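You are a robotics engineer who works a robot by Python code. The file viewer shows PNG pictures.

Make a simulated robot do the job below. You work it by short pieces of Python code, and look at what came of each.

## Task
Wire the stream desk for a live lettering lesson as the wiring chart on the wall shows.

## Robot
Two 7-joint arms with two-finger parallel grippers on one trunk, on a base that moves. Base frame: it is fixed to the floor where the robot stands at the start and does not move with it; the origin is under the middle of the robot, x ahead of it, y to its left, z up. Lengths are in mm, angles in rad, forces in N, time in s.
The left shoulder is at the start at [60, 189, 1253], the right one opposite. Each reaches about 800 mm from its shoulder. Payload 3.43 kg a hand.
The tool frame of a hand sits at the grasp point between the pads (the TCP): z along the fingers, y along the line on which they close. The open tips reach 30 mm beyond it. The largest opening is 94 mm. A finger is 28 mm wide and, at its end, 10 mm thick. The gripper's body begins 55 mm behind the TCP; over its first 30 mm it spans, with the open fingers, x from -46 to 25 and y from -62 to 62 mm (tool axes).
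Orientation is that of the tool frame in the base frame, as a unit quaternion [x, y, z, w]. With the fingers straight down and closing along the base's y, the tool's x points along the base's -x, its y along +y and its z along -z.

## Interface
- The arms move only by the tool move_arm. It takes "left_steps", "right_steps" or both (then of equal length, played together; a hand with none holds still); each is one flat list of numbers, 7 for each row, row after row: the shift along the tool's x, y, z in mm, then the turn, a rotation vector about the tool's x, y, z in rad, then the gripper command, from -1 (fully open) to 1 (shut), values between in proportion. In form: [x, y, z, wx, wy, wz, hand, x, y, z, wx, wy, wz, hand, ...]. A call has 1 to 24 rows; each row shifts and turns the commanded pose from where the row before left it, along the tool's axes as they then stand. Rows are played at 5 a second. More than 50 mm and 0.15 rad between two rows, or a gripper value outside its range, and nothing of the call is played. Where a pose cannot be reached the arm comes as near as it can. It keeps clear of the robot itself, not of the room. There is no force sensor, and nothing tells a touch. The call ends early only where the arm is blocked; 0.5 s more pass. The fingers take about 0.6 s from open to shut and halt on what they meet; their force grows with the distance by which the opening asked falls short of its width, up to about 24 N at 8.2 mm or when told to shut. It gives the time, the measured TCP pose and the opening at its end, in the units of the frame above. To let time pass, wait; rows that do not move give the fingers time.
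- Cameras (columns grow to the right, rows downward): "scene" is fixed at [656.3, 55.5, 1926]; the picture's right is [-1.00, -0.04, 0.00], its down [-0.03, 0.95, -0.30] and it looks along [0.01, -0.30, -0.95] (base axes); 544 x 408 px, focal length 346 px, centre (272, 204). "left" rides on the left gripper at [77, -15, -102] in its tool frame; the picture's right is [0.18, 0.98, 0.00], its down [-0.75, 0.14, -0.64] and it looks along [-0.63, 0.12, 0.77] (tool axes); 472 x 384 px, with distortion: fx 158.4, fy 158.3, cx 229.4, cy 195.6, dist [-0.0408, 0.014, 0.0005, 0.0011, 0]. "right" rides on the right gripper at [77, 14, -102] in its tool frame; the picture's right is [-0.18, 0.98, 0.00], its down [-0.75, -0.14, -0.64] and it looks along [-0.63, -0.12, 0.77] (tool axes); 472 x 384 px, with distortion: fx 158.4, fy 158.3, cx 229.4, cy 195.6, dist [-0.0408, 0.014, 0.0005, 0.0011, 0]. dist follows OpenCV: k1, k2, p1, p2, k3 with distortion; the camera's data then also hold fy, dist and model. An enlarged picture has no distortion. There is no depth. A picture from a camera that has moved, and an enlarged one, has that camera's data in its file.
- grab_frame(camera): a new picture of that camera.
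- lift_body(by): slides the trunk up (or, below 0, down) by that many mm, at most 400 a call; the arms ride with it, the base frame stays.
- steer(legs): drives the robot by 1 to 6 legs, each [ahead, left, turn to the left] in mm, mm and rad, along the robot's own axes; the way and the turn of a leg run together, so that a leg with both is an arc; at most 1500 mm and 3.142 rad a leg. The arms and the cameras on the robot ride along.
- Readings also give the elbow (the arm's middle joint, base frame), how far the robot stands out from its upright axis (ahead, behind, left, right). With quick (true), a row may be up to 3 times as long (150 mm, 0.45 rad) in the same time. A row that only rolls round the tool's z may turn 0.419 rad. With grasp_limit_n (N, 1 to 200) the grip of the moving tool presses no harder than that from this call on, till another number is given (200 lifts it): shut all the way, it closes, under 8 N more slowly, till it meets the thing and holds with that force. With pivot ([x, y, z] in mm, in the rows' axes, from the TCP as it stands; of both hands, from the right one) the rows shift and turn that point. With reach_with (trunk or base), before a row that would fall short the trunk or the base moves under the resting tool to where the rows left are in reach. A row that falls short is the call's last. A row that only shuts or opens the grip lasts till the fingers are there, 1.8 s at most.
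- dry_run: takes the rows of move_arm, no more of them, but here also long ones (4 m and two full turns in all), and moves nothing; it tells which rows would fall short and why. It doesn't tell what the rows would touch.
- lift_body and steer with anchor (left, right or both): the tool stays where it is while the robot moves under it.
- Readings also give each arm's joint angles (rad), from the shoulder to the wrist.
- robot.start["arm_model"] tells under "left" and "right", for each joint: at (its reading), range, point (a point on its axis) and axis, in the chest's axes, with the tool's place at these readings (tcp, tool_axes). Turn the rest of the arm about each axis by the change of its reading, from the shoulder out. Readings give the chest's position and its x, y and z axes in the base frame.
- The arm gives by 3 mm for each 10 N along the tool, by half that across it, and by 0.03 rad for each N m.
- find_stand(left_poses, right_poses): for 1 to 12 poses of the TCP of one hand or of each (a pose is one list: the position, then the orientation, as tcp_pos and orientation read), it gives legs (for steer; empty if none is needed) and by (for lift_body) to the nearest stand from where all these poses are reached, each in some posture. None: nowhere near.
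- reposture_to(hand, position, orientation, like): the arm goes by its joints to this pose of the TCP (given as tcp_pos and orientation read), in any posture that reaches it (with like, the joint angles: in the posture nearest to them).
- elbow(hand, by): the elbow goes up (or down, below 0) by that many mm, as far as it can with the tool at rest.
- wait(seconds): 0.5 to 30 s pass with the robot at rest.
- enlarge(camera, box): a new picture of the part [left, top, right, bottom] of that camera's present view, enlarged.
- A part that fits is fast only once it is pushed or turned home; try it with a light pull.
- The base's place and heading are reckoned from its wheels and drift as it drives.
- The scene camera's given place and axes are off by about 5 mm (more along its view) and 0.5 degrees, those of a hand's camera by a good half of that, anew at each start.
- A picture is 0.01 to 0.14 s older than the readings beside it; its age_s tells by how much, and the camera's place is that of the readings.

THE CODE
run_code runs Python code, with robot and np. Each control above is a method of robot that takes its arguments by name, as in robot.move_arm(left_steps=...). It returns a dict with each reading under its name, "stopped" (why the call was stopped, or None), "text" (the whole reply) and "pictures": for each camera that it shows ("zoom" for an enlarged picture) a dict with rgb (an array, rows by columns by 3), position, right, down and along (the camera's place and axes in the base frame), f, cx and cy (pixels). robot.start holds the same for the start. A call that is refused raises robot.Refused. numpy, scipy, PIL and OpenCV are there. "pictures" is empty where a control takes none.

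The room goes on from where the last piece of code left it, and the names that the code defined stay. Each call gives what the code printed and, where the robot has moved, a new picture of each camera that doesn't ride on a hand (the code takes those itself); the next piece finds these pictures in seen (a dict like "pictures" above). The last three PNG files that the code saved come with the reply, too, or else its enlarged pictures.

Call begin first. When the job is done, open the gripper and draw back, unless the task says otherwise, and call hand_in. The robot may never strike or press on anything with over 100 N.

Request:
begin()

```text
The code runs in /workdir/runs/start0.
t: 0.0
left_tcp_pos: [348.7, 35.1, 1185.1]
left_orientation: [0.001, 1.0, 0.0, 0.0]
left_grip_width: 94.0
left_joint angles: [-0.487, 0.175, 0.106, 2.049, 0.0, 0.812, 0.487]
left_elbow: [154.6, 140.4, 1550.0]
right_tcp_pos: [300.4, -284.5, 1142.2]
right_orientation: [0.0, 1.0, 0.0, 0.0]
right_grip_width: 94.1
right_joint angles: [0.379, 0.009, 0.272, 2.274, 0.0, 0.586, -0.379]
right_elbow: [131.7, -216.6, 1552.9]
trunk travel left (down, up): [-825.0, 165.0]
robot x, y, heading: [1.1, 0.5, -0.0]
stands out: [402.0, 230.0, 277.0, 347.0]
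chest position: [2.3, -0.8, 1252.5]
chest axes: [[1.0, 0.0, -0.0008], [0.0, 1.0, 0.0006], [0.0008, -0.0006, 1.0]]
at 0 s; pictures: scene
```

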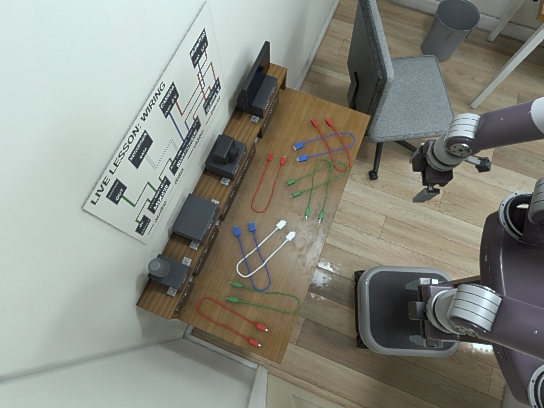

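```python
import numpy as np, cv2, json
from PIL import Image
print({k:(v if k not in('pictures','text') else '') for k,v in robot.start.items()})
def save(p,name,s=1):
    im=Image.fromarray(p['rgb'] if isinstance(p,dict) else p)
    if s!=1: im=im.resize((int(im.width*s),int(im.height*s)),Image.LANCZOS)
    im.save(name)
r=robot.enlarge(camera='scene',box=[70,0,270,250]); save(r['pictures']['zoom'],'a.png')
print(r['text'],r['pictures']['zoom']['rgb'].shape)
r=robot.enlarge(camera='scene',box=[130,40,380,370]); save(r['pictures']['zoom'],'b.png')
r=robot.grab_frame(camera='left'); save(r['pictures']['left'],'c.png')
print(r['text'])
```

```text
{'stopped': None, 'text': '', 't': 0.0, 'left_tcp_pos': [348.7, 35.1, 1185.1], 'left_orientation': [0.001, 1.0, 0.0, 0.0], 'left_grip_width': 94.0, 'left_joint angles': [-0.487, 0.175, 0.106, 2.049, 0.0, 0.812, 0.487], 'left_elbow': [154.6, 140.4, 1550.0], 'right_tcp_pos': [300.4, -284.5, 1142.2], 'right_orientation': [0.0, 1.0, 0.0, 0.0], 'right_grip_width': 94.1, 'right_joint angles': [0.379, 0.009, 0.272, 2.274, 0.0, 0.586, -0.379], 'right_elbow': [131.7, -216.6, 1552.9], 'trunk travel left (down, up)': [-825.0, 165.0], 'robot x, y, heading': [1.1, 0.5, -0.0], 'stands out': [402.0, 230.0, 277.0, 347.0], 'chest position': [2.3, -0.8, 1252.5], 'chest axes': [[1.0, 0.0, -0.0008], [0.0, 1.0, 0.0006], [0.0008, -0.0006, 1.0]], 'pictures': '', 'arm_model': {'left': {'at': [-0.48677, 0.17541, 0.10681, 2.04832, 0.0, 0.81088, 0.48677], 'range': [[-2.25147, 2.25147], [-0.31416, 2.70526], [-0.45379, 1.65806], [0.03491, 2.56563], [-2.86234, 2.86234], [-2.00713, 0.95993], [-3.00197, 3.00197]], 'point': [[59.1, 189.5, -99.7], [59.0, 189.6, 0.3], [83.3, 176.7, 156.7], [151.7, 140.6, 299.6], [228.3, 100.0, 265.2], [346.3, 37.6, 138.7], [346.4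, 37.5, 68.7]], 'axis': [[-0.0008, 0.0006, 1.0], [0.4678, 0.8838, -0.0002], [0.4678, 0.8838, -0.0002], [0.4678, 0.8838, -0.0002], [-0.6414, 0.3396, 0.688], [0.4678, 0.8838, -0.0001], [-0.001, 0.0007, 1.0]], 'slides': [False, False, False, False, False, False, False], 'tcp': [346.5, 37.4, -66.3], 'tool_axes': [[-1.0, 0.0, -0.001], [0.0, 1.0, -0.0007], [0.001, -0.0007, -1.0]]}, 'right': {'at': [0.37943, 0.00908, 0.2721, 2.27347, 0.0, 0.58678, -0.37943], 'range': [[-2.25147, 2.25147], [-0.31416, 2.70526], [-0.45379, 1.65806], [0.03491, 2.56563], [-2.86234, 2.86234], [-2.00713, 0.95993], [-3.00197, 3.00197]], 'point': [[59.1, -188.1, -99.4], [59.0, -188.1, 0.6], [60.2, -188.5, 159.3], [131.9, -217.1, 302.3], [203.3, -245.5, 249.5], [298.1, -283.4, 96.5], [298.1, -283.4, 26.5]], 'axis': [[0.0008, -0.0006, -1.0], [0.3704, 0.9289, -0.0003], [0.3704, 0.9289, -0.0003], [0.3704, 0.9289, -0.0003], [0.5151, -0.2056, -0.8321], [0.3703, 0.9289, -0.0003], [0.0008, -0.0007, -1.0]], 'slides': [False, False, False, False, False, False, False], 'tcp': [298.2, -283.5, -108.5], 'tool_axes': [[-1.0, 0.0, -0.0008], [0.0, 1.0, -0.0007], [0.0008, -0.0007, -1.0]]}}}
1.63 times; it has an f, cx and cy of its own (408, 544, 3)
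taken
at 0 s; pictures: a.png, b.png, c.png
```

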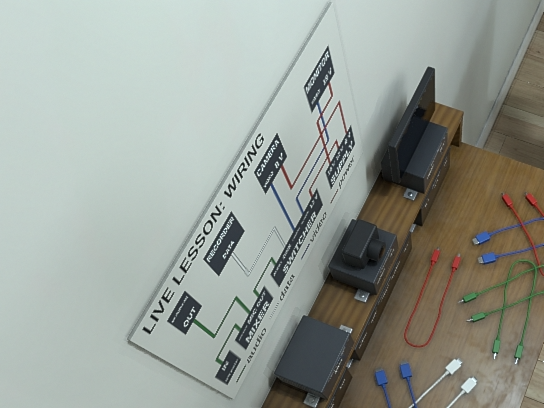

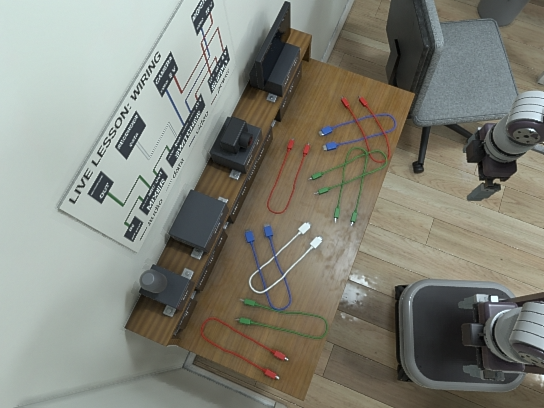

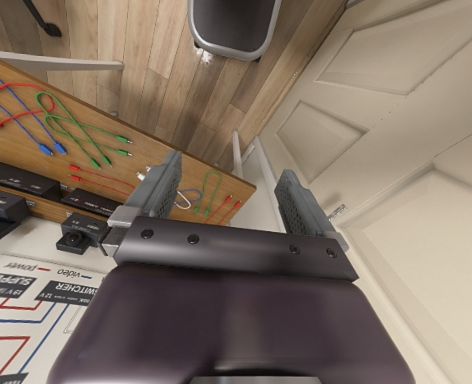

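```python
from scipy.spatial.transform import Rotation as Rot
np.set_printoptions(precision=3,suppress=True,linewidth=160)
def camR(p): return np.array([p['right'],p['down'],p['along']],float).T
def ray(p,u,v):
    if p.get('dist') is not None and np.any(p.get('dist')):
        K=np.array([[p['f'],0,p['cx']],[0,p.get('fy',p['f']),p['cy']],[0,0,1.]])
        xy=cv2.undistortPoints(np.array([[[u,v]]],float),K,np.array(p['dist'],float))[0,0]
    else: xy=np.array([(u-p['cx'])/p['f'],(v-p['cy'])/p.get('fy',p['f'])])
    d=camR(p)@np.array([xy[0],xy[1],1.]); return np.array(p['position'],float),d/np.linalg.norm(d)
def onz(p,u,v,z):
    o,d=ray(p,u,v); return o+d*(z-o[2])/d[2]
def onplane(p,u,v,P,n):
    o,d=ray(p,u,v); return o+d*np.dot(np.array(P)-o,n)/np.dot(d,n)
def proj(p,X):
    X=np.atleast_2d(np.array(X,float)); c=(X-np.array(p['position']))@camR(p)
    x=c[:,0]/c[:,2]; y=c[:,1]/c[:,2]
    if p.get('dist') is not None and np.any(p.get('dist')):
        k1,k2,p1,p2,k3=p['dist']; r2=x*x+y*y; k=1+k1*r2+k2*r2*r2+k3*r2**3
        x,y=x*k+2*p1*x*y+p2*(r2+2*x*x), y*k+p1*(r2+2*y*y)+2*p2*x*y
    return np.stack([p['f']*x+p['cx'],p.get('fy',p['f'])*y+p['cy']],1)
def tri(obs):
    A=np.zeros((3,3));b=np.zeros(3);L=[]
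    for p,u,v in obs:
        o,d=ray(p,u,v);M=np.eye(3)-np.outer(d,d);A+=M;b+=M@o;L.append((o,M))
    X=np.linalg.solve(A,b); return X,[np.linalg.norm(M@(X-o)) for o,M in L]
S0=robot.start['pictures']['scene']
print({k:v for k,v in S0.items() if k!='rgb'})
print({k:v for k,v in r['pictures']['left'].items() if k!='rgb'})
L0=r['pictures']['left']
for z in (700,750,800):
    print(z,onz(S0,370,115,z),onz(S0,281,362,z),onz(S0,287,89,z))
z1=robot.enlarge(camera='scene',box=[80,150,200,250])['pictures']['zoom']; save(z1,'a.png',1.6)
z2=robot.enlarge(camera='scene',box=[110,80,230,180])['pictures']['zoom']; save(z2,'b.png',1.6)
z3=robot.enlarge(camera='scene',box=[130,20,250,120])['pictures']['zoom']; save(z3,'c.png',1.6)
print({k:v for k,v in z3.items() if k!='rgb'})
```

```text
{'position': array([ 656.3,   55.5, 1926. ]), 'right': array([-0.999, -0.036,  0.   ]), 'down': array([-0.035,  0.953, -0.3  ]), 'along': array([ 0.011, -0.3  , -0.954]), 'f': 346.0, 'cx': 272.0, 'cy': 204.0, 'age_s': 0.044}
{'position': array([ 271.3,   21.5, 1287.7]), 'right': array([-0.183,  0.983, -0.   ]), 'down': array([0.754, 0.141, 0.642]), 'along': array([ 0.631,  0.117, -0.767]), 'f': 158.4, 'cx': 229.4, 'cy': 195.6, 'fy': 158.3, 'dist': array([-0.041,  0.014,  0.001,  0.001,  0.   ]), 'model': 'radial', 'age_s': 0.034}
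700 [ 288.255 -721.212  700.   ] [621.479 206.623 700.   ] [ 626.365 -832.006  700.   ]
750 [ 303.265 -689.535  750.   ] [622.899 200.46  750.   ] [ 627.586 -795.81   750.   ]
800 [ 318.275 -657.858  800.   ] [624.32  194.297 800.   ] [ 628.807 -759.615  800.   ]
{'position': array([ 656.3,   55.5, 1926. ]), 'right': array([-0.999, -0.036,  0.   ]), 'down': array([-0.035,  0.953, -0.3  ]), 'along': array([ 0.011, -0.3  , -0.954]), 'f': 1411.5, 'cx': 606.6, 'cy': 750.7, 'age_s': 0.044}
at 0 s; pictures: a.png, b.png, c.png
```

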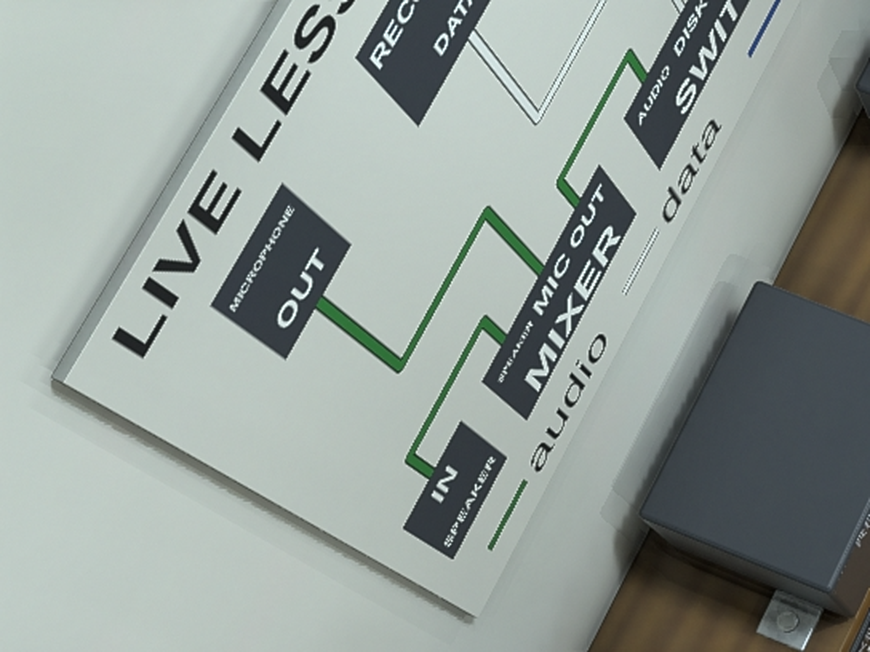

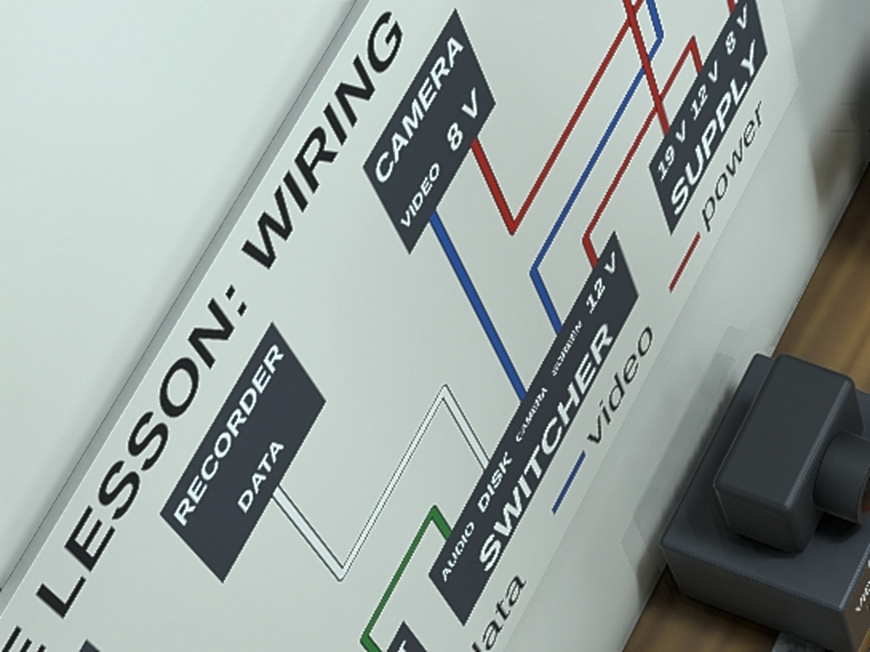

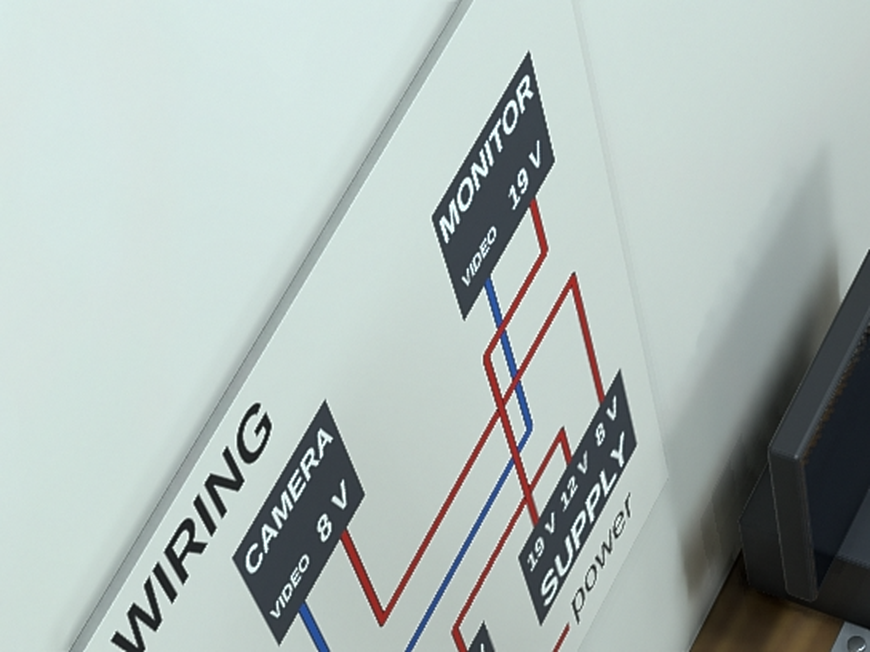

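```python
import time
D1=robot.enlarge(camera='scene',box=[240,100,380,230])['pictures']['zoom']; save(D1,'a.png',2)
D2=robot.enlarge(camera='scene',box=[180,205,330,360])['pictures']['zoom']; save(D2,'b.png',2)
D3=robot.enlarge(camera='scene',box=[130,180,260,330])['pictures']['zoom']; save(D3,'c.png',2)
```

```text
at 0 s; pictures: a.png, b.png, c.png
```

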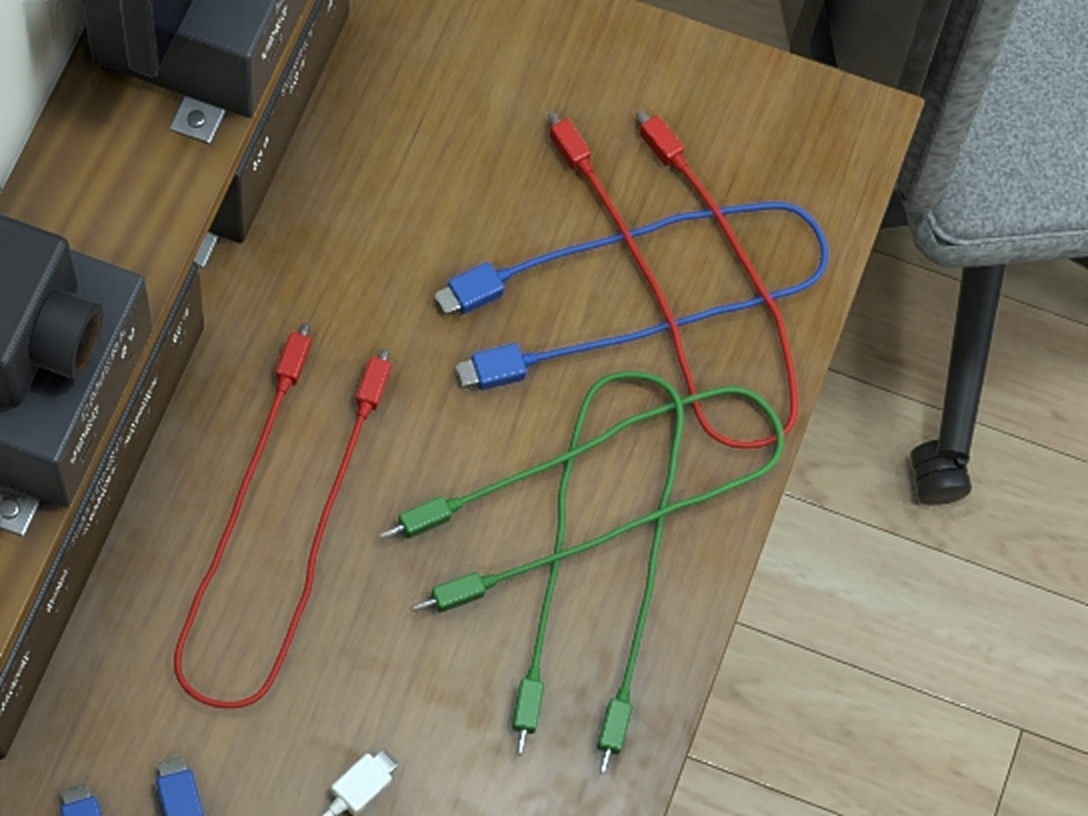

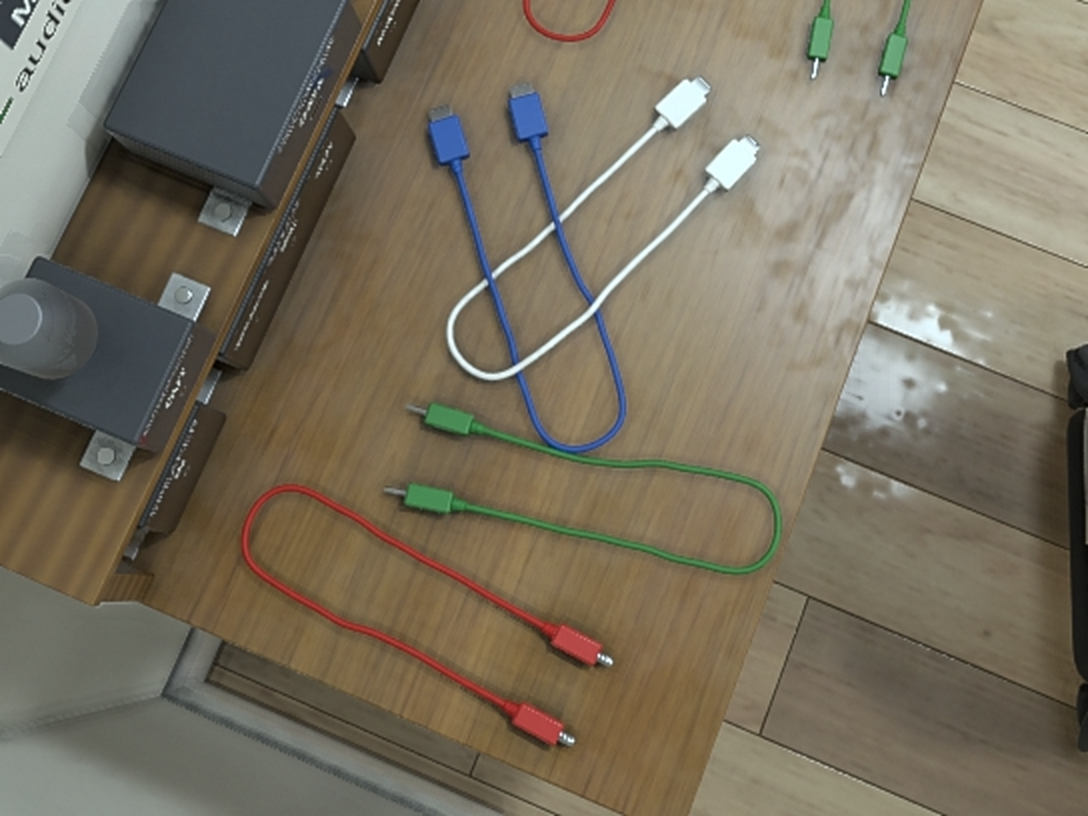

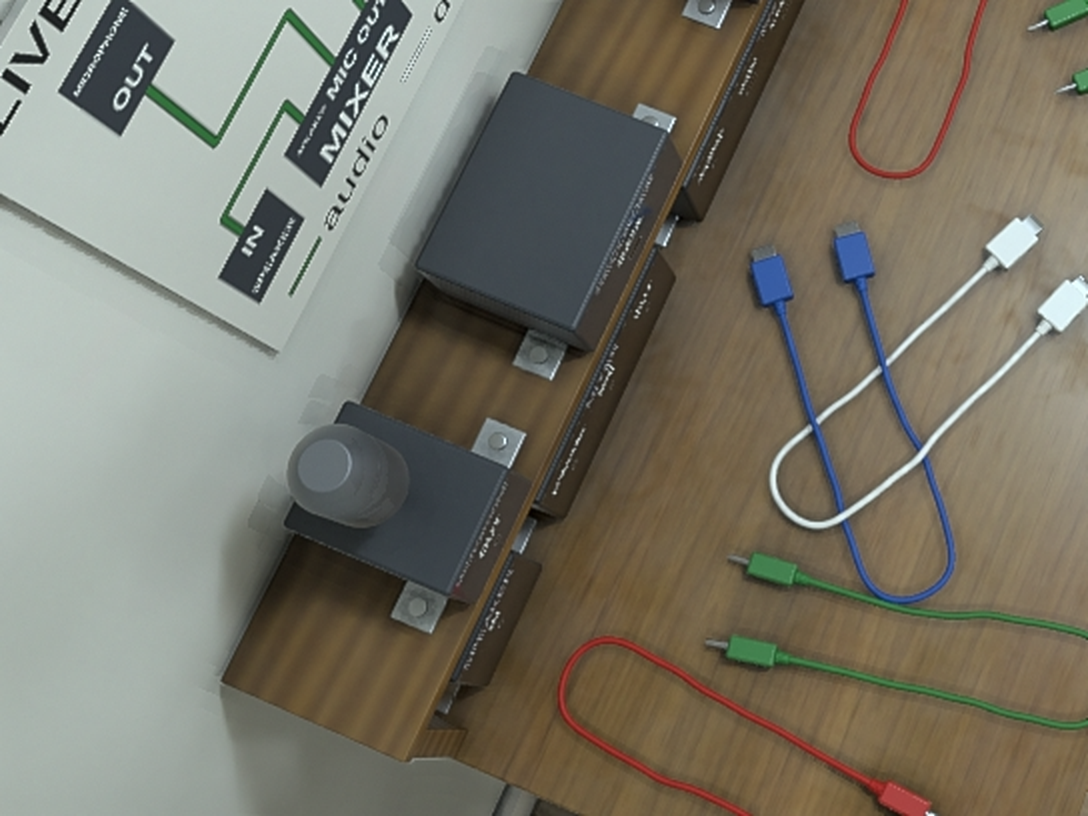

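```python
R0=robot.grab_frame(camera='right')['pictures']['right']; save(R0,'a.png',2.2)
save(L0,'b.png',2.2)
z=robot.enlarge(camera='left',box=[0,120,160,260])['pictures']['zoom']; save(z,'c.png',2); print({k:v for k,v in z.items() if k!='rgb'}, z['rgb'].shape)
```

```text
{'position': array([ 271.3,   21.5, 1287.7]), 'right': array([-0.183,  0.983, -0.   ]), 'down': array([0.754, 0.141, 0.642]), 'along': array([ 0.631,  0.117, -0.767]), 'f': 419.2, 'cx': 640.4, 'cy': 207.0, 'age_s': 0.034} (383, 472, 3)
at 0 s; pictures: a.png, b.png, c.png
```

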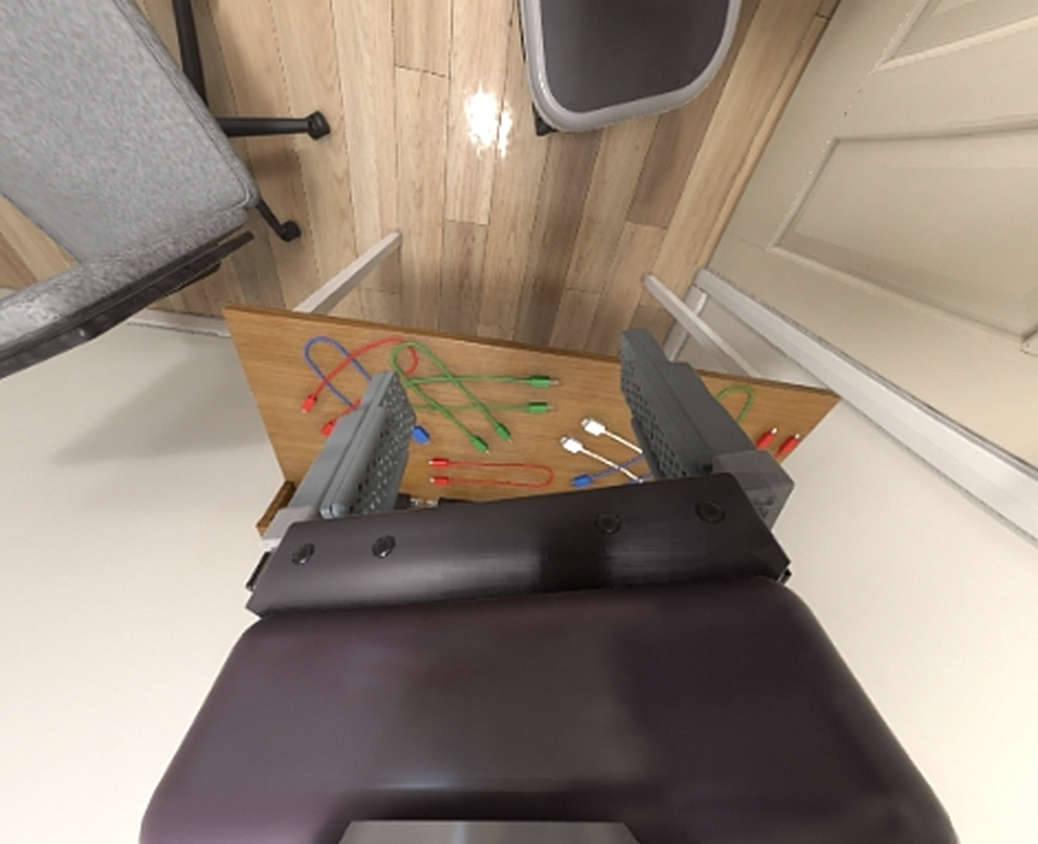

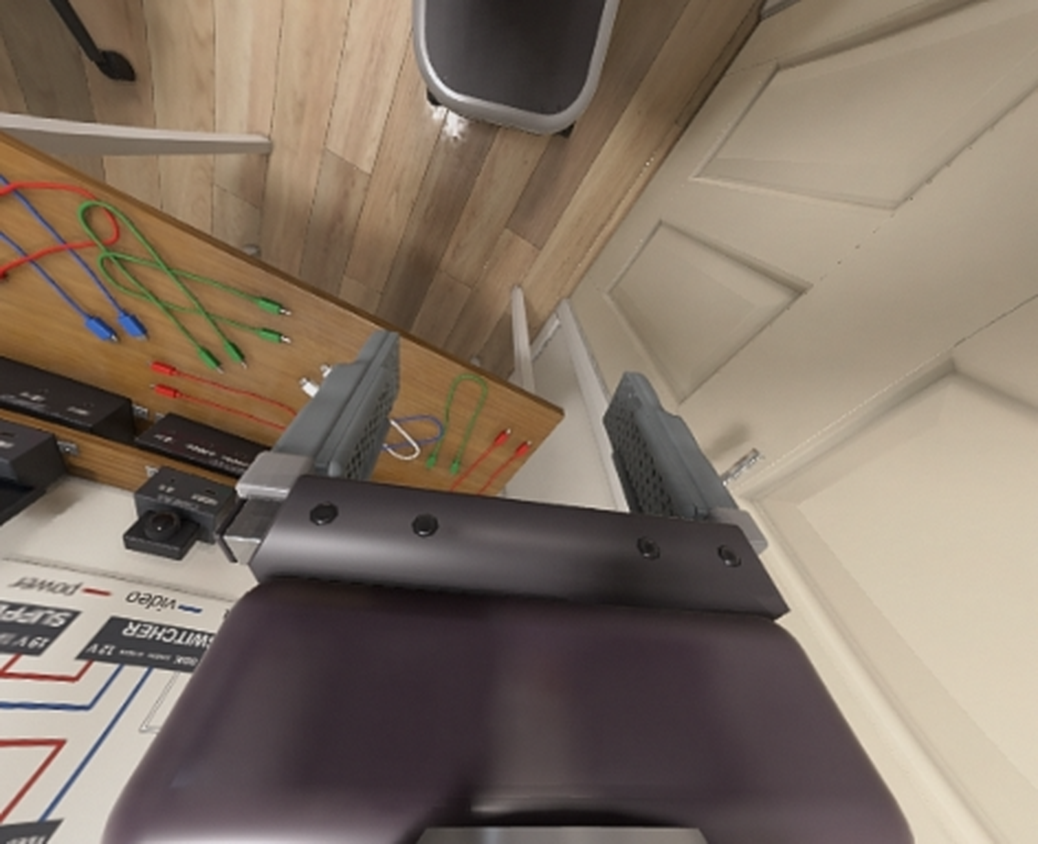

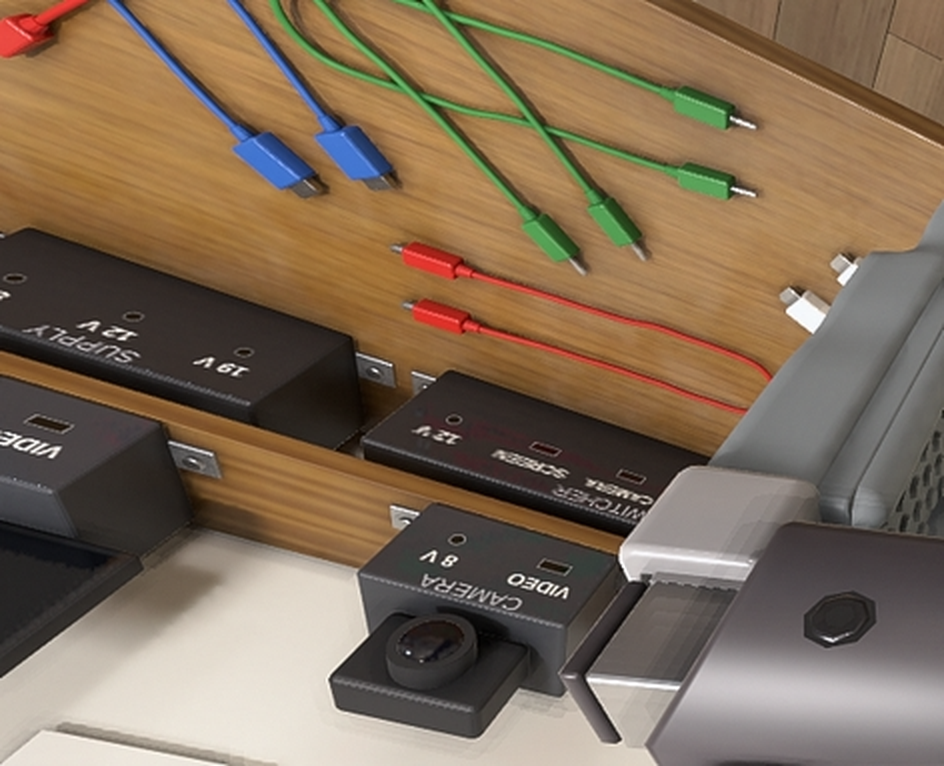

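```python
ZL=z
pairs=[((603,771),(757,125)),((521,752),(757,193)),((380,536),(586,274)),((414,609),(647,258)),((305,324),(402,305)),((384,349),(392,248))]
for a,b in pairs:
    print(tri([(D1,a[0]/2,a[1]/2),(ZL,b[0]/2,b[1]/2)]))
print('corner R',tri([(D1,922/2,100/2),(R0,225/2.2,308/2.2)]))
print('corner L',tri([(S0,281,362),(R0,838/2.2,398/2.2),(L0,563/2.2,412/2.2)]))
print('bolt',tri([(D1,196/2,119/2),(ZL,195/2,461/2)]))
```

```text
(array([ 507.46 , -239.062,  809.091]), [np.float64(3.516105912434947), np.float64(3.516105912434918)])
(array([ 551.192, -247.581,  809.875]), [np.float64(3.3747553106485557), np.float64(3.3747553106485793)])
(array([ 628.982, -366.156,  813.003]), [np.float64(3.5907790614820922), np.float64(3.5907790614822694)])
(array([ 609.684, -324.788,  812.203]), [np.float64(3.3319310350615465), np.float64(3.331931035061573)])
(array([ 674.238, -490.632,  816.304]), [np.float64(3.7584853014038826), np.float64(3.7584853014042645)])
(array([ 629.266, -477.087,  815.848]), [np.float64(3.858017952401229), np.float64(3.8580179524014286)])
corner R (array([ 316.581, -655.999,  801.189]), [np.float64(2.522659701774006), np.float64(2.52265970177434)])
corner L (array([622.957, 194.267, 792.405]), [np.float64(1.4966679787853123), np.float64(3.4208951624640265), np.float64(4.535646374419381)])
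bolt (array([ 734.683, -558.248,  916.132]), [np.float64(3.046119072205829), np.float64(3.0461190722055647)])
at 0 s; pictures: none, as the robot has not moved
```

```python
th=np.arctan2(-306,850); print(th)
U=np.array([np.cos(th),np.sin(th),0]);V=np.array([-np.sin(th),np.cos(th),0])
def d0(X): return np.array([X@U,X@V,X[2]])
for n,(u,v,z) in dict(door1=(268,372,0),door2=(370,407,0),wheel1=(373,176,20),wheel2=(484,165,20),seat1=(375,140,480),seat2=(455,125,480),back1=(390,80,900),baseFL=(357,340,150),baseFR=(357,275,150)).items():
    X=onz(S0,u,v,z); print(n,X,d0(X))
print('handle',d0(onz(L0,745/2.2,465/2.2,1000)))
print('door bottom',d0(onz(L0,570/2.2,290/2.2,0)),d0(onz(L0,760/2.2,20/2.2,0)))
print('legs',d0(onz(R0,397/2.2,238/2.2,0)),d0(onz(R0,648/2.2,281/2.2,0)))
def mosaic(ims,cols,s=1):
    h=max(i.shape[0] for i in ims);w=max(i.shape[1] for i in ims);rows=(len(ims)+cols-1)//cols
    M=np.zeros((rows*h,cols*w,3),np.uint8)
    for k,i in enumerate(ims): M[k//cols*h:k//cols*h+i.shape[0],k%cols*w:k%cols*w+i.shape[1]]=i
    return M
ims=[]
for c in [(320,124),(275,159),(300,153),(258,335),(245,230),(286,230)]:
    ims.append(robot.enlarge(camera='scene',box=[c[0]-24,c[1]-18,c[0]+24,c[1]+18])['pictures']['zoom']['rgb'])
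save(mosaic(ims,3),'a.png')
```

```text
-0.34555558058171215
door1 [666.031 341.69    0.   ] [510.923 547.089   0.   ]
door2 [157.647 480.077   0.   ] [-14.283 505.097   0.   ]
wheel1 [  86.34  -739.347   20.   ] [ 331.667 -666.397   20.   ]
wheel2 [-581.393 -834.563   20.   ] [-264.343 -982.159   20.   ]
seat1 [ 205.398 -728.459  480.   ] [ 440.    -615.826  480.   ]
seat2 [-176.117 -821.221  480.   ] [ 112.457 -832.331  480.   ]
back1 [ 271.491 -737.271  900.   ] [ 505.17 -601.73  900.  ]
baseFL [244.93  164.635 150.   ] [174.687 237.865 150.   ]
baseFR [ 233.526 -142.518  150.   ] [267.995 -54.994 150.   ]
handle [ 357.31   508.286 1000.   ]
door bottom [485.797 525.031   0.   ] [-273.494  530.754    0.   ]
legs [ 589.141 -482.653    0.   ] [586.714 369.991   0.   ]
at 0 s; pictures: a.png
```

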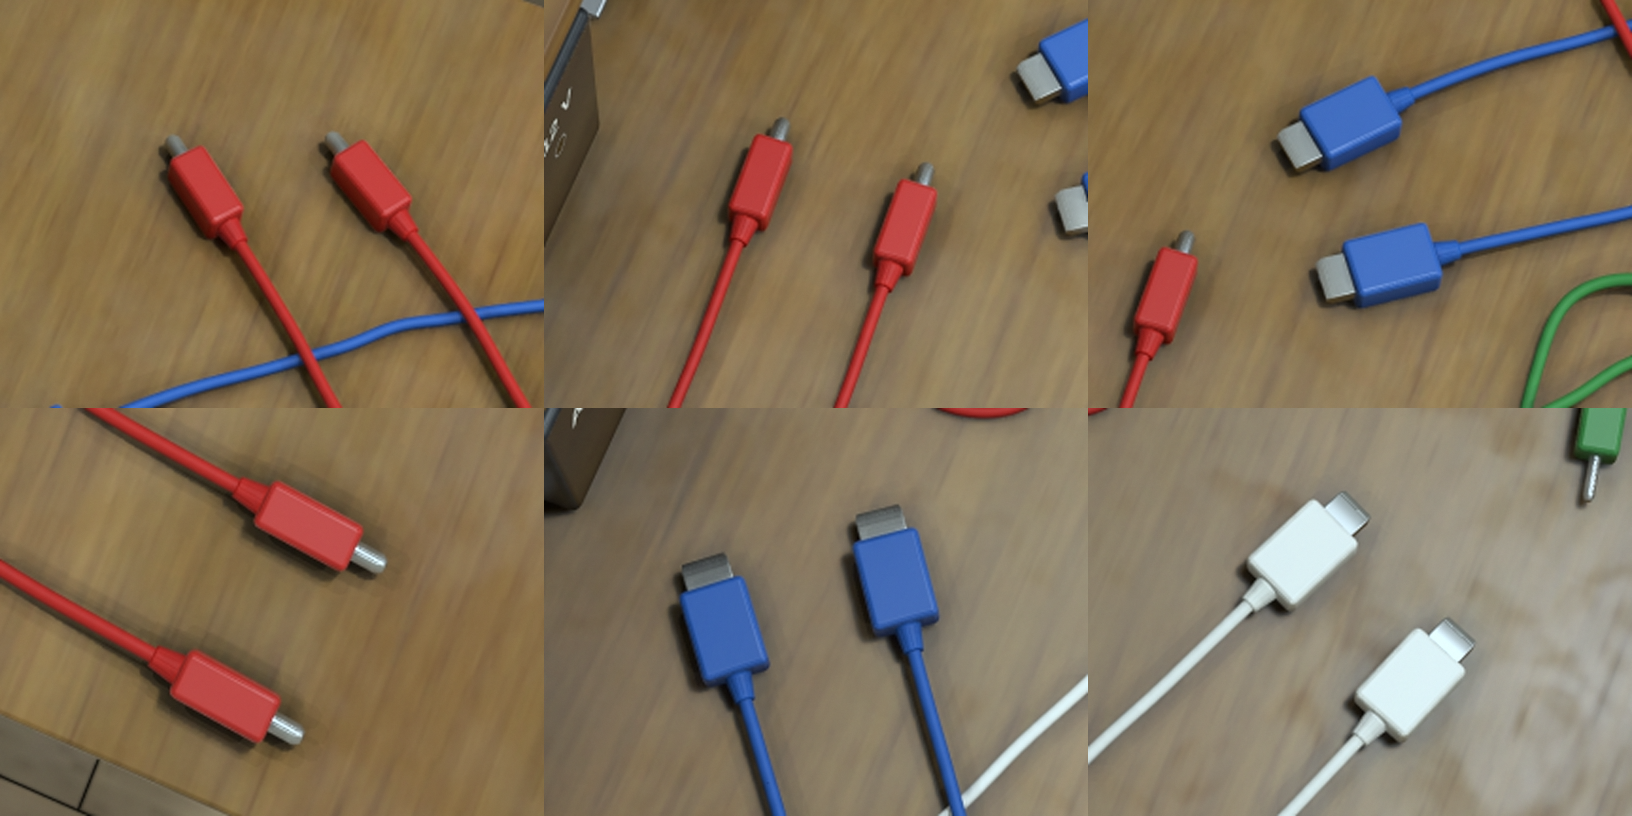

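```python
def plen(p,pts,z=803,s=2):
    X=np.array([onz(p,u/s,v/s,z) for u,v in pts]); return np.linalg.norm(np.diff(X,axis=0),axis=1).sum(), d0(X[0]),d0(X[-1])
cab={
'red_mid':(D1,[(305,324),(283,392),(245,485),(215,565),(190,615),(178,660),(190,693),(225,706),(260,695),(290,640),(308,585),(320,535),(363,415),(384,349)]),
'red_right':(D1,[(552,114),(588,172),(625,235),(665,305),(685,375),(705,425),(745,444),(785,430),(794,390),(782,320),(750,265),(685,168),(640,112)]),
'blue_right':(D1,[(440,304),(510,273),(570,250),(630,235),(680,218),(770,205),(805,215),(826,250),(815,280),(770,298),(670,326),(540,358),(458,375)]),
'greenB':(D1,[(380,536),(460,503),(570,455),(630,420),(700,395),(740,392),(770,410),(780,445),(755,475),(660,514),(560,557),(495,580),(414,609)]),
'greenA':(D1,[(521,752),(535,668),(556,560),(563,490),(580,425),(600,385),(635,374),(670,388),(680,420),(660,515),(648,595),(625,690),(603,771)]),
'blue_left':(D2,[(440,107),(459,172),(490,280),(518,375),(540,430),(570,450),(605,440),(623,405),(600,320),(565,245),(537,150),(520,85)]),
'white':(D2,[(703,83),(655,128),(555,225),(490,278),(455,310),(452,345),(475,373),(510,373),(590,315),(620,278),(705,193),(755,140)]),
'green_left':(D2,[(406,408),(485,430),(560,452),(615,464),(665,465),(740,478),(772,498),(778,535),(760,566),(725,570),(640,547),(560,530),(465,507),(384,490)]),
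'red_left':(D2,[(612,662),(545,627),(440,565),(350,514),(295,488),(258,502),(245,540),(265,578),(340,622),(380,636),(505,707),(574,741)])}
for k,(p,pts) in cab.items(): print(k,plen(p,pts))
print('red body',plen(D2,[(556,634),(599,656)],812),plen(D2,[(565,625),(552,649)],812))
print('blue body',plen(D2,[(444,120),(453,160)],812),plen(D2,[(429,124),(459,116)],812))
print('green body',plen(D2,[(426,413),(473,424)],812),plen(D2,[(431,403),(426,425)],812))
print('white body',plen(D2,[(699,88),(666,119)],812),plen(D2,[(688,78),(709,99)],812))
for n,(u,v) in {'sup8':(15,278),'sup12':(133,316),'sup19':(245,352),'sw12':(454,419),'swScr':(545,448),'swCam':(632,476),'monV':(47,424),'cam8':(457,539),'camV':(555,567)}.items():
    print(n,[d0(onplane(ZL,u/2,v/2,U*uu,U)) for uu in (845,860)])

AM=robot.start['arm_model']
def fk_chest(h,q,full=False):
    m=AM[h];R=np.eye(3);t=np.zeros(3);pts=[];axs=[]
    for i in range(7):
        a=np.array(m['axis'][i]);a=a/np.linalg.norm(a);p=np.array(m['point'][i])
        pts.append(R@p+t);axs.append(R@a)
        Ri=Rot.from_rotvec(a*(q[i]-m['at'][i])).as_matrix()
        t=t+R@(p-Ri@p);R=R@Ri
    P=R@np.array(m['tcp'])+t;Rt=R@np.array(m['tool_axes']).T
    return (P,Rt,np.array(pts),np.array(axs)) if full else (P,Rt)
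print(fk_chest('left',robot.start['left_joint angles']))
```

```text
red_mid (np.float64(488.39673153544015), array([ 803.73, -235.31,  803.  ]), array([ 756.342, -237.528,  803.   ]))
red_right (np.float64(486.84378395807227), array([ 719.642, -415.573,  803.   ]), array([ 672.069, -436.125,  803.   ]))
blue_right (np.float64(484.87383127421), array([ 736.893, -275.705,  803.   ]), array([ 711.714, -238.098,  803.   ]))
greenB (np.float64(494.36034530808314), array([ 717.37 , -131.316,  803.   ]), array([684.73 , -98.656, 803.   ]))
greenA (np.float64(492.95041347747497), array([602.731, -44.701, 803.   ]), array([558.564, -51.164, 803.   ]))
blue_left (np.float64(487.7392742690895), array([816.361,  61.599, 803.   ]), array([774.906,  29.428, 803.   ]))
white (np.float64(485.48960223161686), array([667.299, -15.214, 803.   ]), array([623.43 ,   7.163, 803.   ]))
green_left (np.float64(497.92639446179794), array([760.244, 240.334, 803.   ]), array([752.926, 288.886, 803.   ]))
red_left (np.float64(486.69898608383426), array([590.736, 327.491, 803.   ]), array([594.934, 375.003, 803.   ]))
red body (np.float64(27.619945587432028), array([626.523, 325.037, 812.   ]), array([598.962, 326.848, 812.   ])) (np.float64(14.99297080691608), array([623.584, 318.561, 812.   ]), array([625.523, 333.428, 812.   ]))
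blue body (np.float64(26.3812617119703), array([808.91 ,  70.057, 812.   ]), array([793.422,  91.413, 812.   ])) (np.float64(19.366352375884208), array([816.606,  75.923, 812.   ]), array([801.204,  64.183, 812.   ]))
green body (np.float64(28.99679265428602), array([746.658, 238.824, 812.   ]), array([718.026, 234.242, 812.   ])) (np.float64(13.110911217597593), array([746.248, 232.348, 812.   ]), array([743.825, 245.233, 812.   ]))
white body (np.float64(29.004939820053078), array([667.912,  -8.914, 812.   ]), array([679.851,  17.52 , 812.   ])) (np.float64(18.938118954383647), array([676.73, -12.4 , 812.  ]), array([659.474,  -4.599, 812.   ]))
sup8 [array([ 845.   , -401.924,  857.969]), array([ 860.   , -414.839,  847.173])]
sup12 [array([ 845.   , -348.996,  857.682]), array([ 860.   , -360.581,  846.878])]
sup19 [array([ 845.   , -295.227,  857.341]), array([ 860.   , -305.462,  846.529])]
sw12 [array([ 845.   , -184.331,  856.504]), array([ 860.   , -191.779,  845.67 ])]
swScr [array([ 845.   , -131.177,  855.968]), array([ 860.   , -137.29 ,  845.121])]
swCam [array([845.   , -77.043, 855.644]), array([860.   , -81.796, 844.788])]
monV [array([ 845.   , -318.214,  940.642]), array([ 860.   , -329.026,  931.923])]
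cam8 [array([ 845.   , -129.928,  939.079]), array([ 860.   , -136.01 ,  930.319])]
camV [array([845.   , -76.882, 938.977]), array([860.   , -81.631, 930.215])]
(array([346.226,  37.461, -66.076]), array([[-1., -0.,  0.],
       [ 0.,  1., -0.],
       [-0., -0., -1.]]))
at 0 s; pictures: none, as the robot has not moved
```

```python
ST={}
def upd(r):
    global ST
    ST={k:v for k,v in r.items() if k not in('pictures',)}
    if r.get('stopped'): print('STOPPED:',r['stopped'])
    return r
r=upd(robot.steer(legs=[[0,0,th],[150,-58,0]]))
print(r['text'])
```

```text
t: 3.1
left_tcp_pos: [457.3, -190.2, 1186.4]
left_orientation: [0.173, 0.985, 0.001, -0.001]
left_grip_width: 94.0
left_joint angles: [-0.487, 0.175, 0.106, 2.047, 0.0, 0.813, 0.487]
left_elbow: [309.8, -24.9, 1550.1]
right_tcp_pos: [301.8, -475.9, 1142.9]
right_orientation: [0.174, 0.985, 0.0, 0.0]
right_grip_width: 94.1
right_joint angles: [0.379, 0.009, 0.272, 2.274, 0.0, 0.588, -0.38]
right_elbow: [168.6, -357.1, 1555.8]
trunk travel left (down, up): [-825.0, 165.0]
robot x, y, heading: [115.5, -106.9, -0.348]
stands out: [402.0, 259.0, 277.0, 347.0]
chest position: [118.3, -107.0, 1253.3]
chest axes: [[0.9399, -0.3415, -0.0011], [0.3415, 0.9399, 0.0006], [0.0008, -0.001, 1.0]]
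at 3 s; pictures: scene
```

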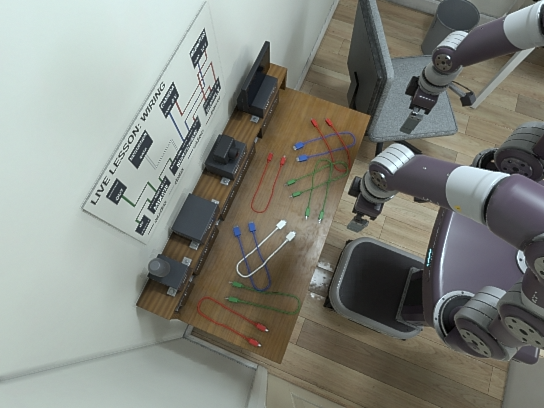

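```python
RD=Rot.from_euler('z',th).as_matrix()   # desk->base
def pose(h,st=None):
    st=st or ST
    return RD.T@np.array(st[h+'_tcp_pos'],float), RD.T@Rot.from_quat(st[h+'_orientation']).as_matrix()
def todesk(p):
    q=dict(p)
    for k in('position','right','down','along'): q[k]=RD.T@np.array(p[k],float)
    return q
def ori(yaw=0,pitch=0,roll=0):
    # fingers down, tilted by pitch (deg) toward the heading yaw (deg, desk frame); roll about the tool's z (0: camera behind)
    R0=np.diag([-1.,1,-1])
    return Rot.from_euler('z',yaw,degrees=True).as_matrix()@Rot.from_euler('y',-pitch,degrees=True).as_matrix()@R0@Rot.from_euler('z',roll,degrees=True).as_matrix()
GRIP={'left':-1.,'right':-1.}
def gval(w): return float(np.clip(1-2*w/94.,-1,1))
def rows_for(P0,R0,wps,g,step=40,astep=0.12,nmin=1):
    rows=[]
    for P1,R1 in wps:
        P1=np.array(P1,float);rv=Rot.from_matrix(R0.T@R1).as_rotvec()
        n=int(max(nmin,np.ceil(np.linalg.norm(P1-P0)/step),np.ceil(np.linalg.norm(rv)/astep)))
        R=R0.copy();dR=Rot.from_rotvec(rv/n).as_matrix()
        for i in range(n):
            rows.append(list(R.T@(P1-P0)/n)+list(rv/n)+[g]);R=R@dR
        P0,R0=P1,R1
    return rows
def flat(rows): return [float(x) for r in rows for x in r]
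def play(h,rows,**kw):
    for i in range(0,len(rows),24):
        r=upd(robot.move_arm(**{h+'_steps':flat(rows[i:i+24])},**kw))
        if r.get('stopped'): print(r['text']); return r
    return r
def err(h,P,R):
    p,Rm=pose(h); return np.array(P)-p, np.degrees(Rot.from_matrix(R@Rm.T).as_rotvec())
def move(h,P,R=None,g=None,via=[],step=40,astep=0.12,quiet=False,**kw):
    P0,R0=pose(h)
    if R is None:R=R0
    if g is not None: GRIP[h]=g
    r=play(h,rows_for(P0,R0,list(via)+[(P,R)],GRIP[h],step,astep),**kw)
    if not quiet: print(h,'err',*err(h,P,R),'q',ST[h+'_joint angles'])
    return r
def dry(h,P,R,via=[]):
    P0,R0=pose(h); rows=rows_for(P0,R0,list(via)+[(P,R)],GRIP[h],100,0.3)
    return robot.dry_run(**{h+'_steps':flat(rows)})
def grab(c):
    p=todesk(robot.grab_frame(camera=c)['pictures'][c]); p['cam']=c
    if c!='scene': p['tool']=pose(c)
    return p
def zoom(c,box):
    p=todesk(robot.enlarge(camera=c,box=[float(b) for b in box])['pictures']['zoom']); p['cam']=c
    if c!='scene': p['tool']=pose(c)
    return p
print(pose('left'),pose('right'))
print(dry('left',[640,100,1020],ori(0,30)))
```

```text
(array([ 494.692,  -24.06 , 1186.4  ]), array([[-1.   ,  0.002, -0.002],
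       [ 0.002,  1.   ,  0.002],
       [ 0.002,  0.002, -1.   ]])) (array([ 445.156, -345.543, 1142.9  ]), array([[-1.   ,  0.004,  0.   ],
       [ 0.004,  1.   ,  0.   ],
       [ 0.   ,  0.   , -1.   ]]))
{'stopped': None, 'text': 'every row is in reach', 'every row is in reach': '', 'pictures': {}}
at 3 s; pictures: scene
```

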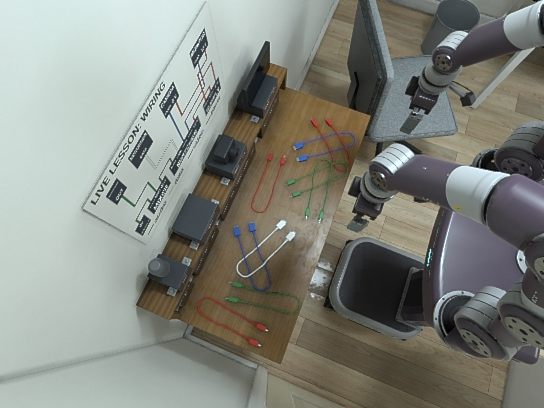

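```python
move('left',[680,150,980],ori(0,50))
print(ST['text'])
a=grab('left'); save(a['rgb'][::-1,::-1],'a.png',2.2)
```

```text
left err [ 34.638  34.899 -36.8  ] [-0.445 -9.355 -0.613] q [-0.047, -0.182, 1.676, 1.084, -2.845, 0.15, 2.887]
t: 6.2
left_tcp_pos: [646.2, -110.3, 1016.8]
left_orientation: [0.158, 0.924, -0.054, 0.343]
left_grip_width: 94.0
left_joint angles: [-0.047, -0.182, 1.676, 1.084, -2.845, 0.15, 2.887]
left_elbow: [361.4, 2.2, 1381.2]
left hand out of reach, approached as far as the arm can: row 8 (row 8: joint 3, 5 at its end (1 is at the shoulder); short by 26.0 mm and 0.07 rad)
right_tcp_pos: [301.2, -474.5, 1143.2]
right_orientation: [0.174, 0.985, 0.0, 0.0]
right_grip_width: 94.1
right_joint angles: [0.379, 0.063, 0.159, 2.334, 0.0, 0.588, -0.379]
right_elbow: [170.1, -355.7, 1554.2]
left joints allow a turn about the tool's z of: [5.76, -0.175]
trunk travel left (down, up): [-825.0, 165.0]
robot x, y, heading: [115.4, -106.8, -0.348]
stands out: [531.0, 259.0, 257.0, 346.0]
chest position: [116.8, -106.0, 1248.7]
chest axes: [[0.9399, -0.3415, -0.0007], [0.3415, 0.9399, 0.0003], [0.0006, -0.0005, 1.0]]
at 6 s; pictures: scene, a.png
```

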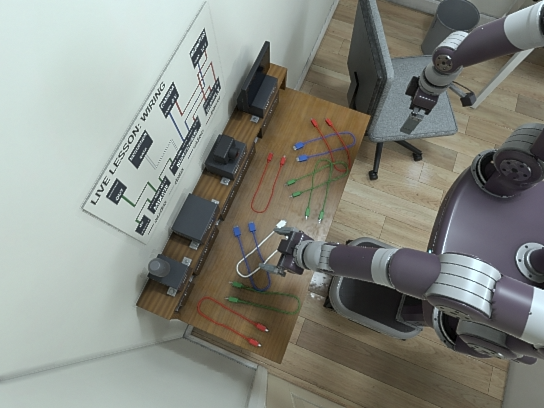

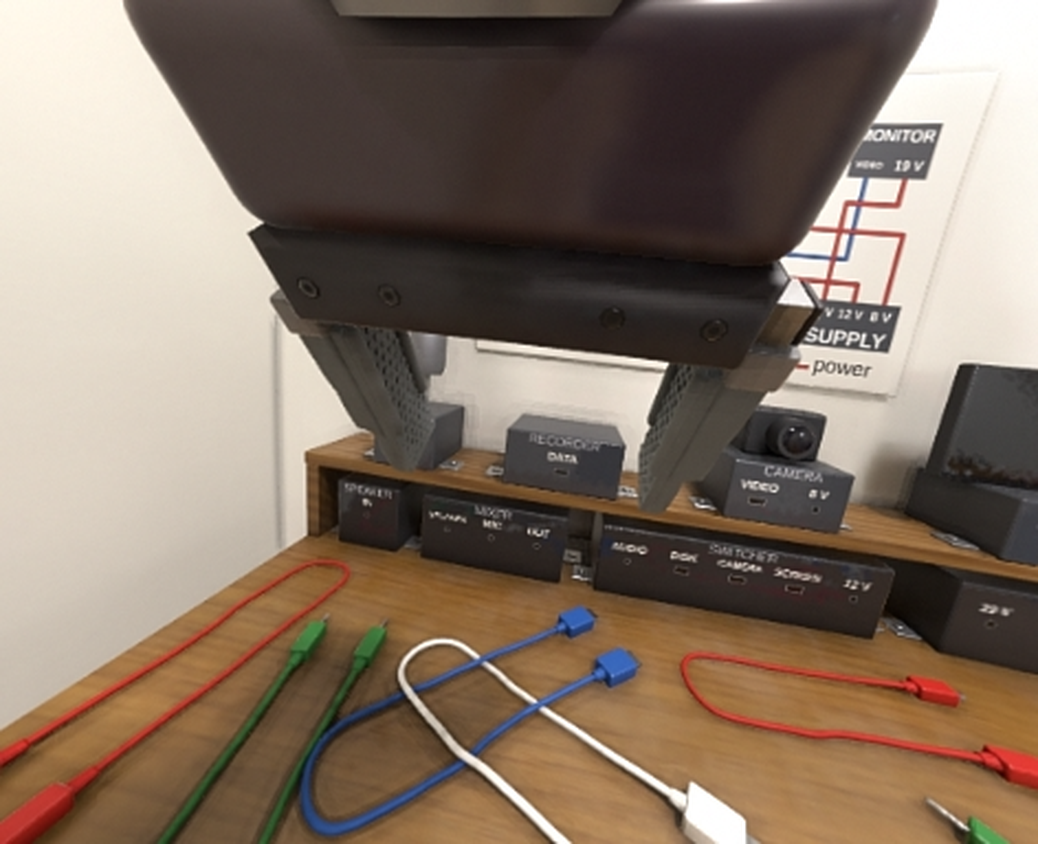

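```python
def flipbox(b): return [472-b[2],384-b[3],472-b[0],384-b[1]]
def show(p,name,s=2,flip=None):
    if flip is None: flip=p['cam']!='scene'
    save(p['rgb'][::-1,::-1] if flip else p['rgb'],name,s)
z1=zoom('left',flipbox([275,225,360,290])); show(z1,'a.png')
z2=zoom('left',flipbox([145,190,270,280])); show(z2,'b.png')
z3=zoom('scene',[250,220,330,285]); show(z3,'c.png')
```

```text
at 6 s; pictures: a.png, b.png, c.png
```

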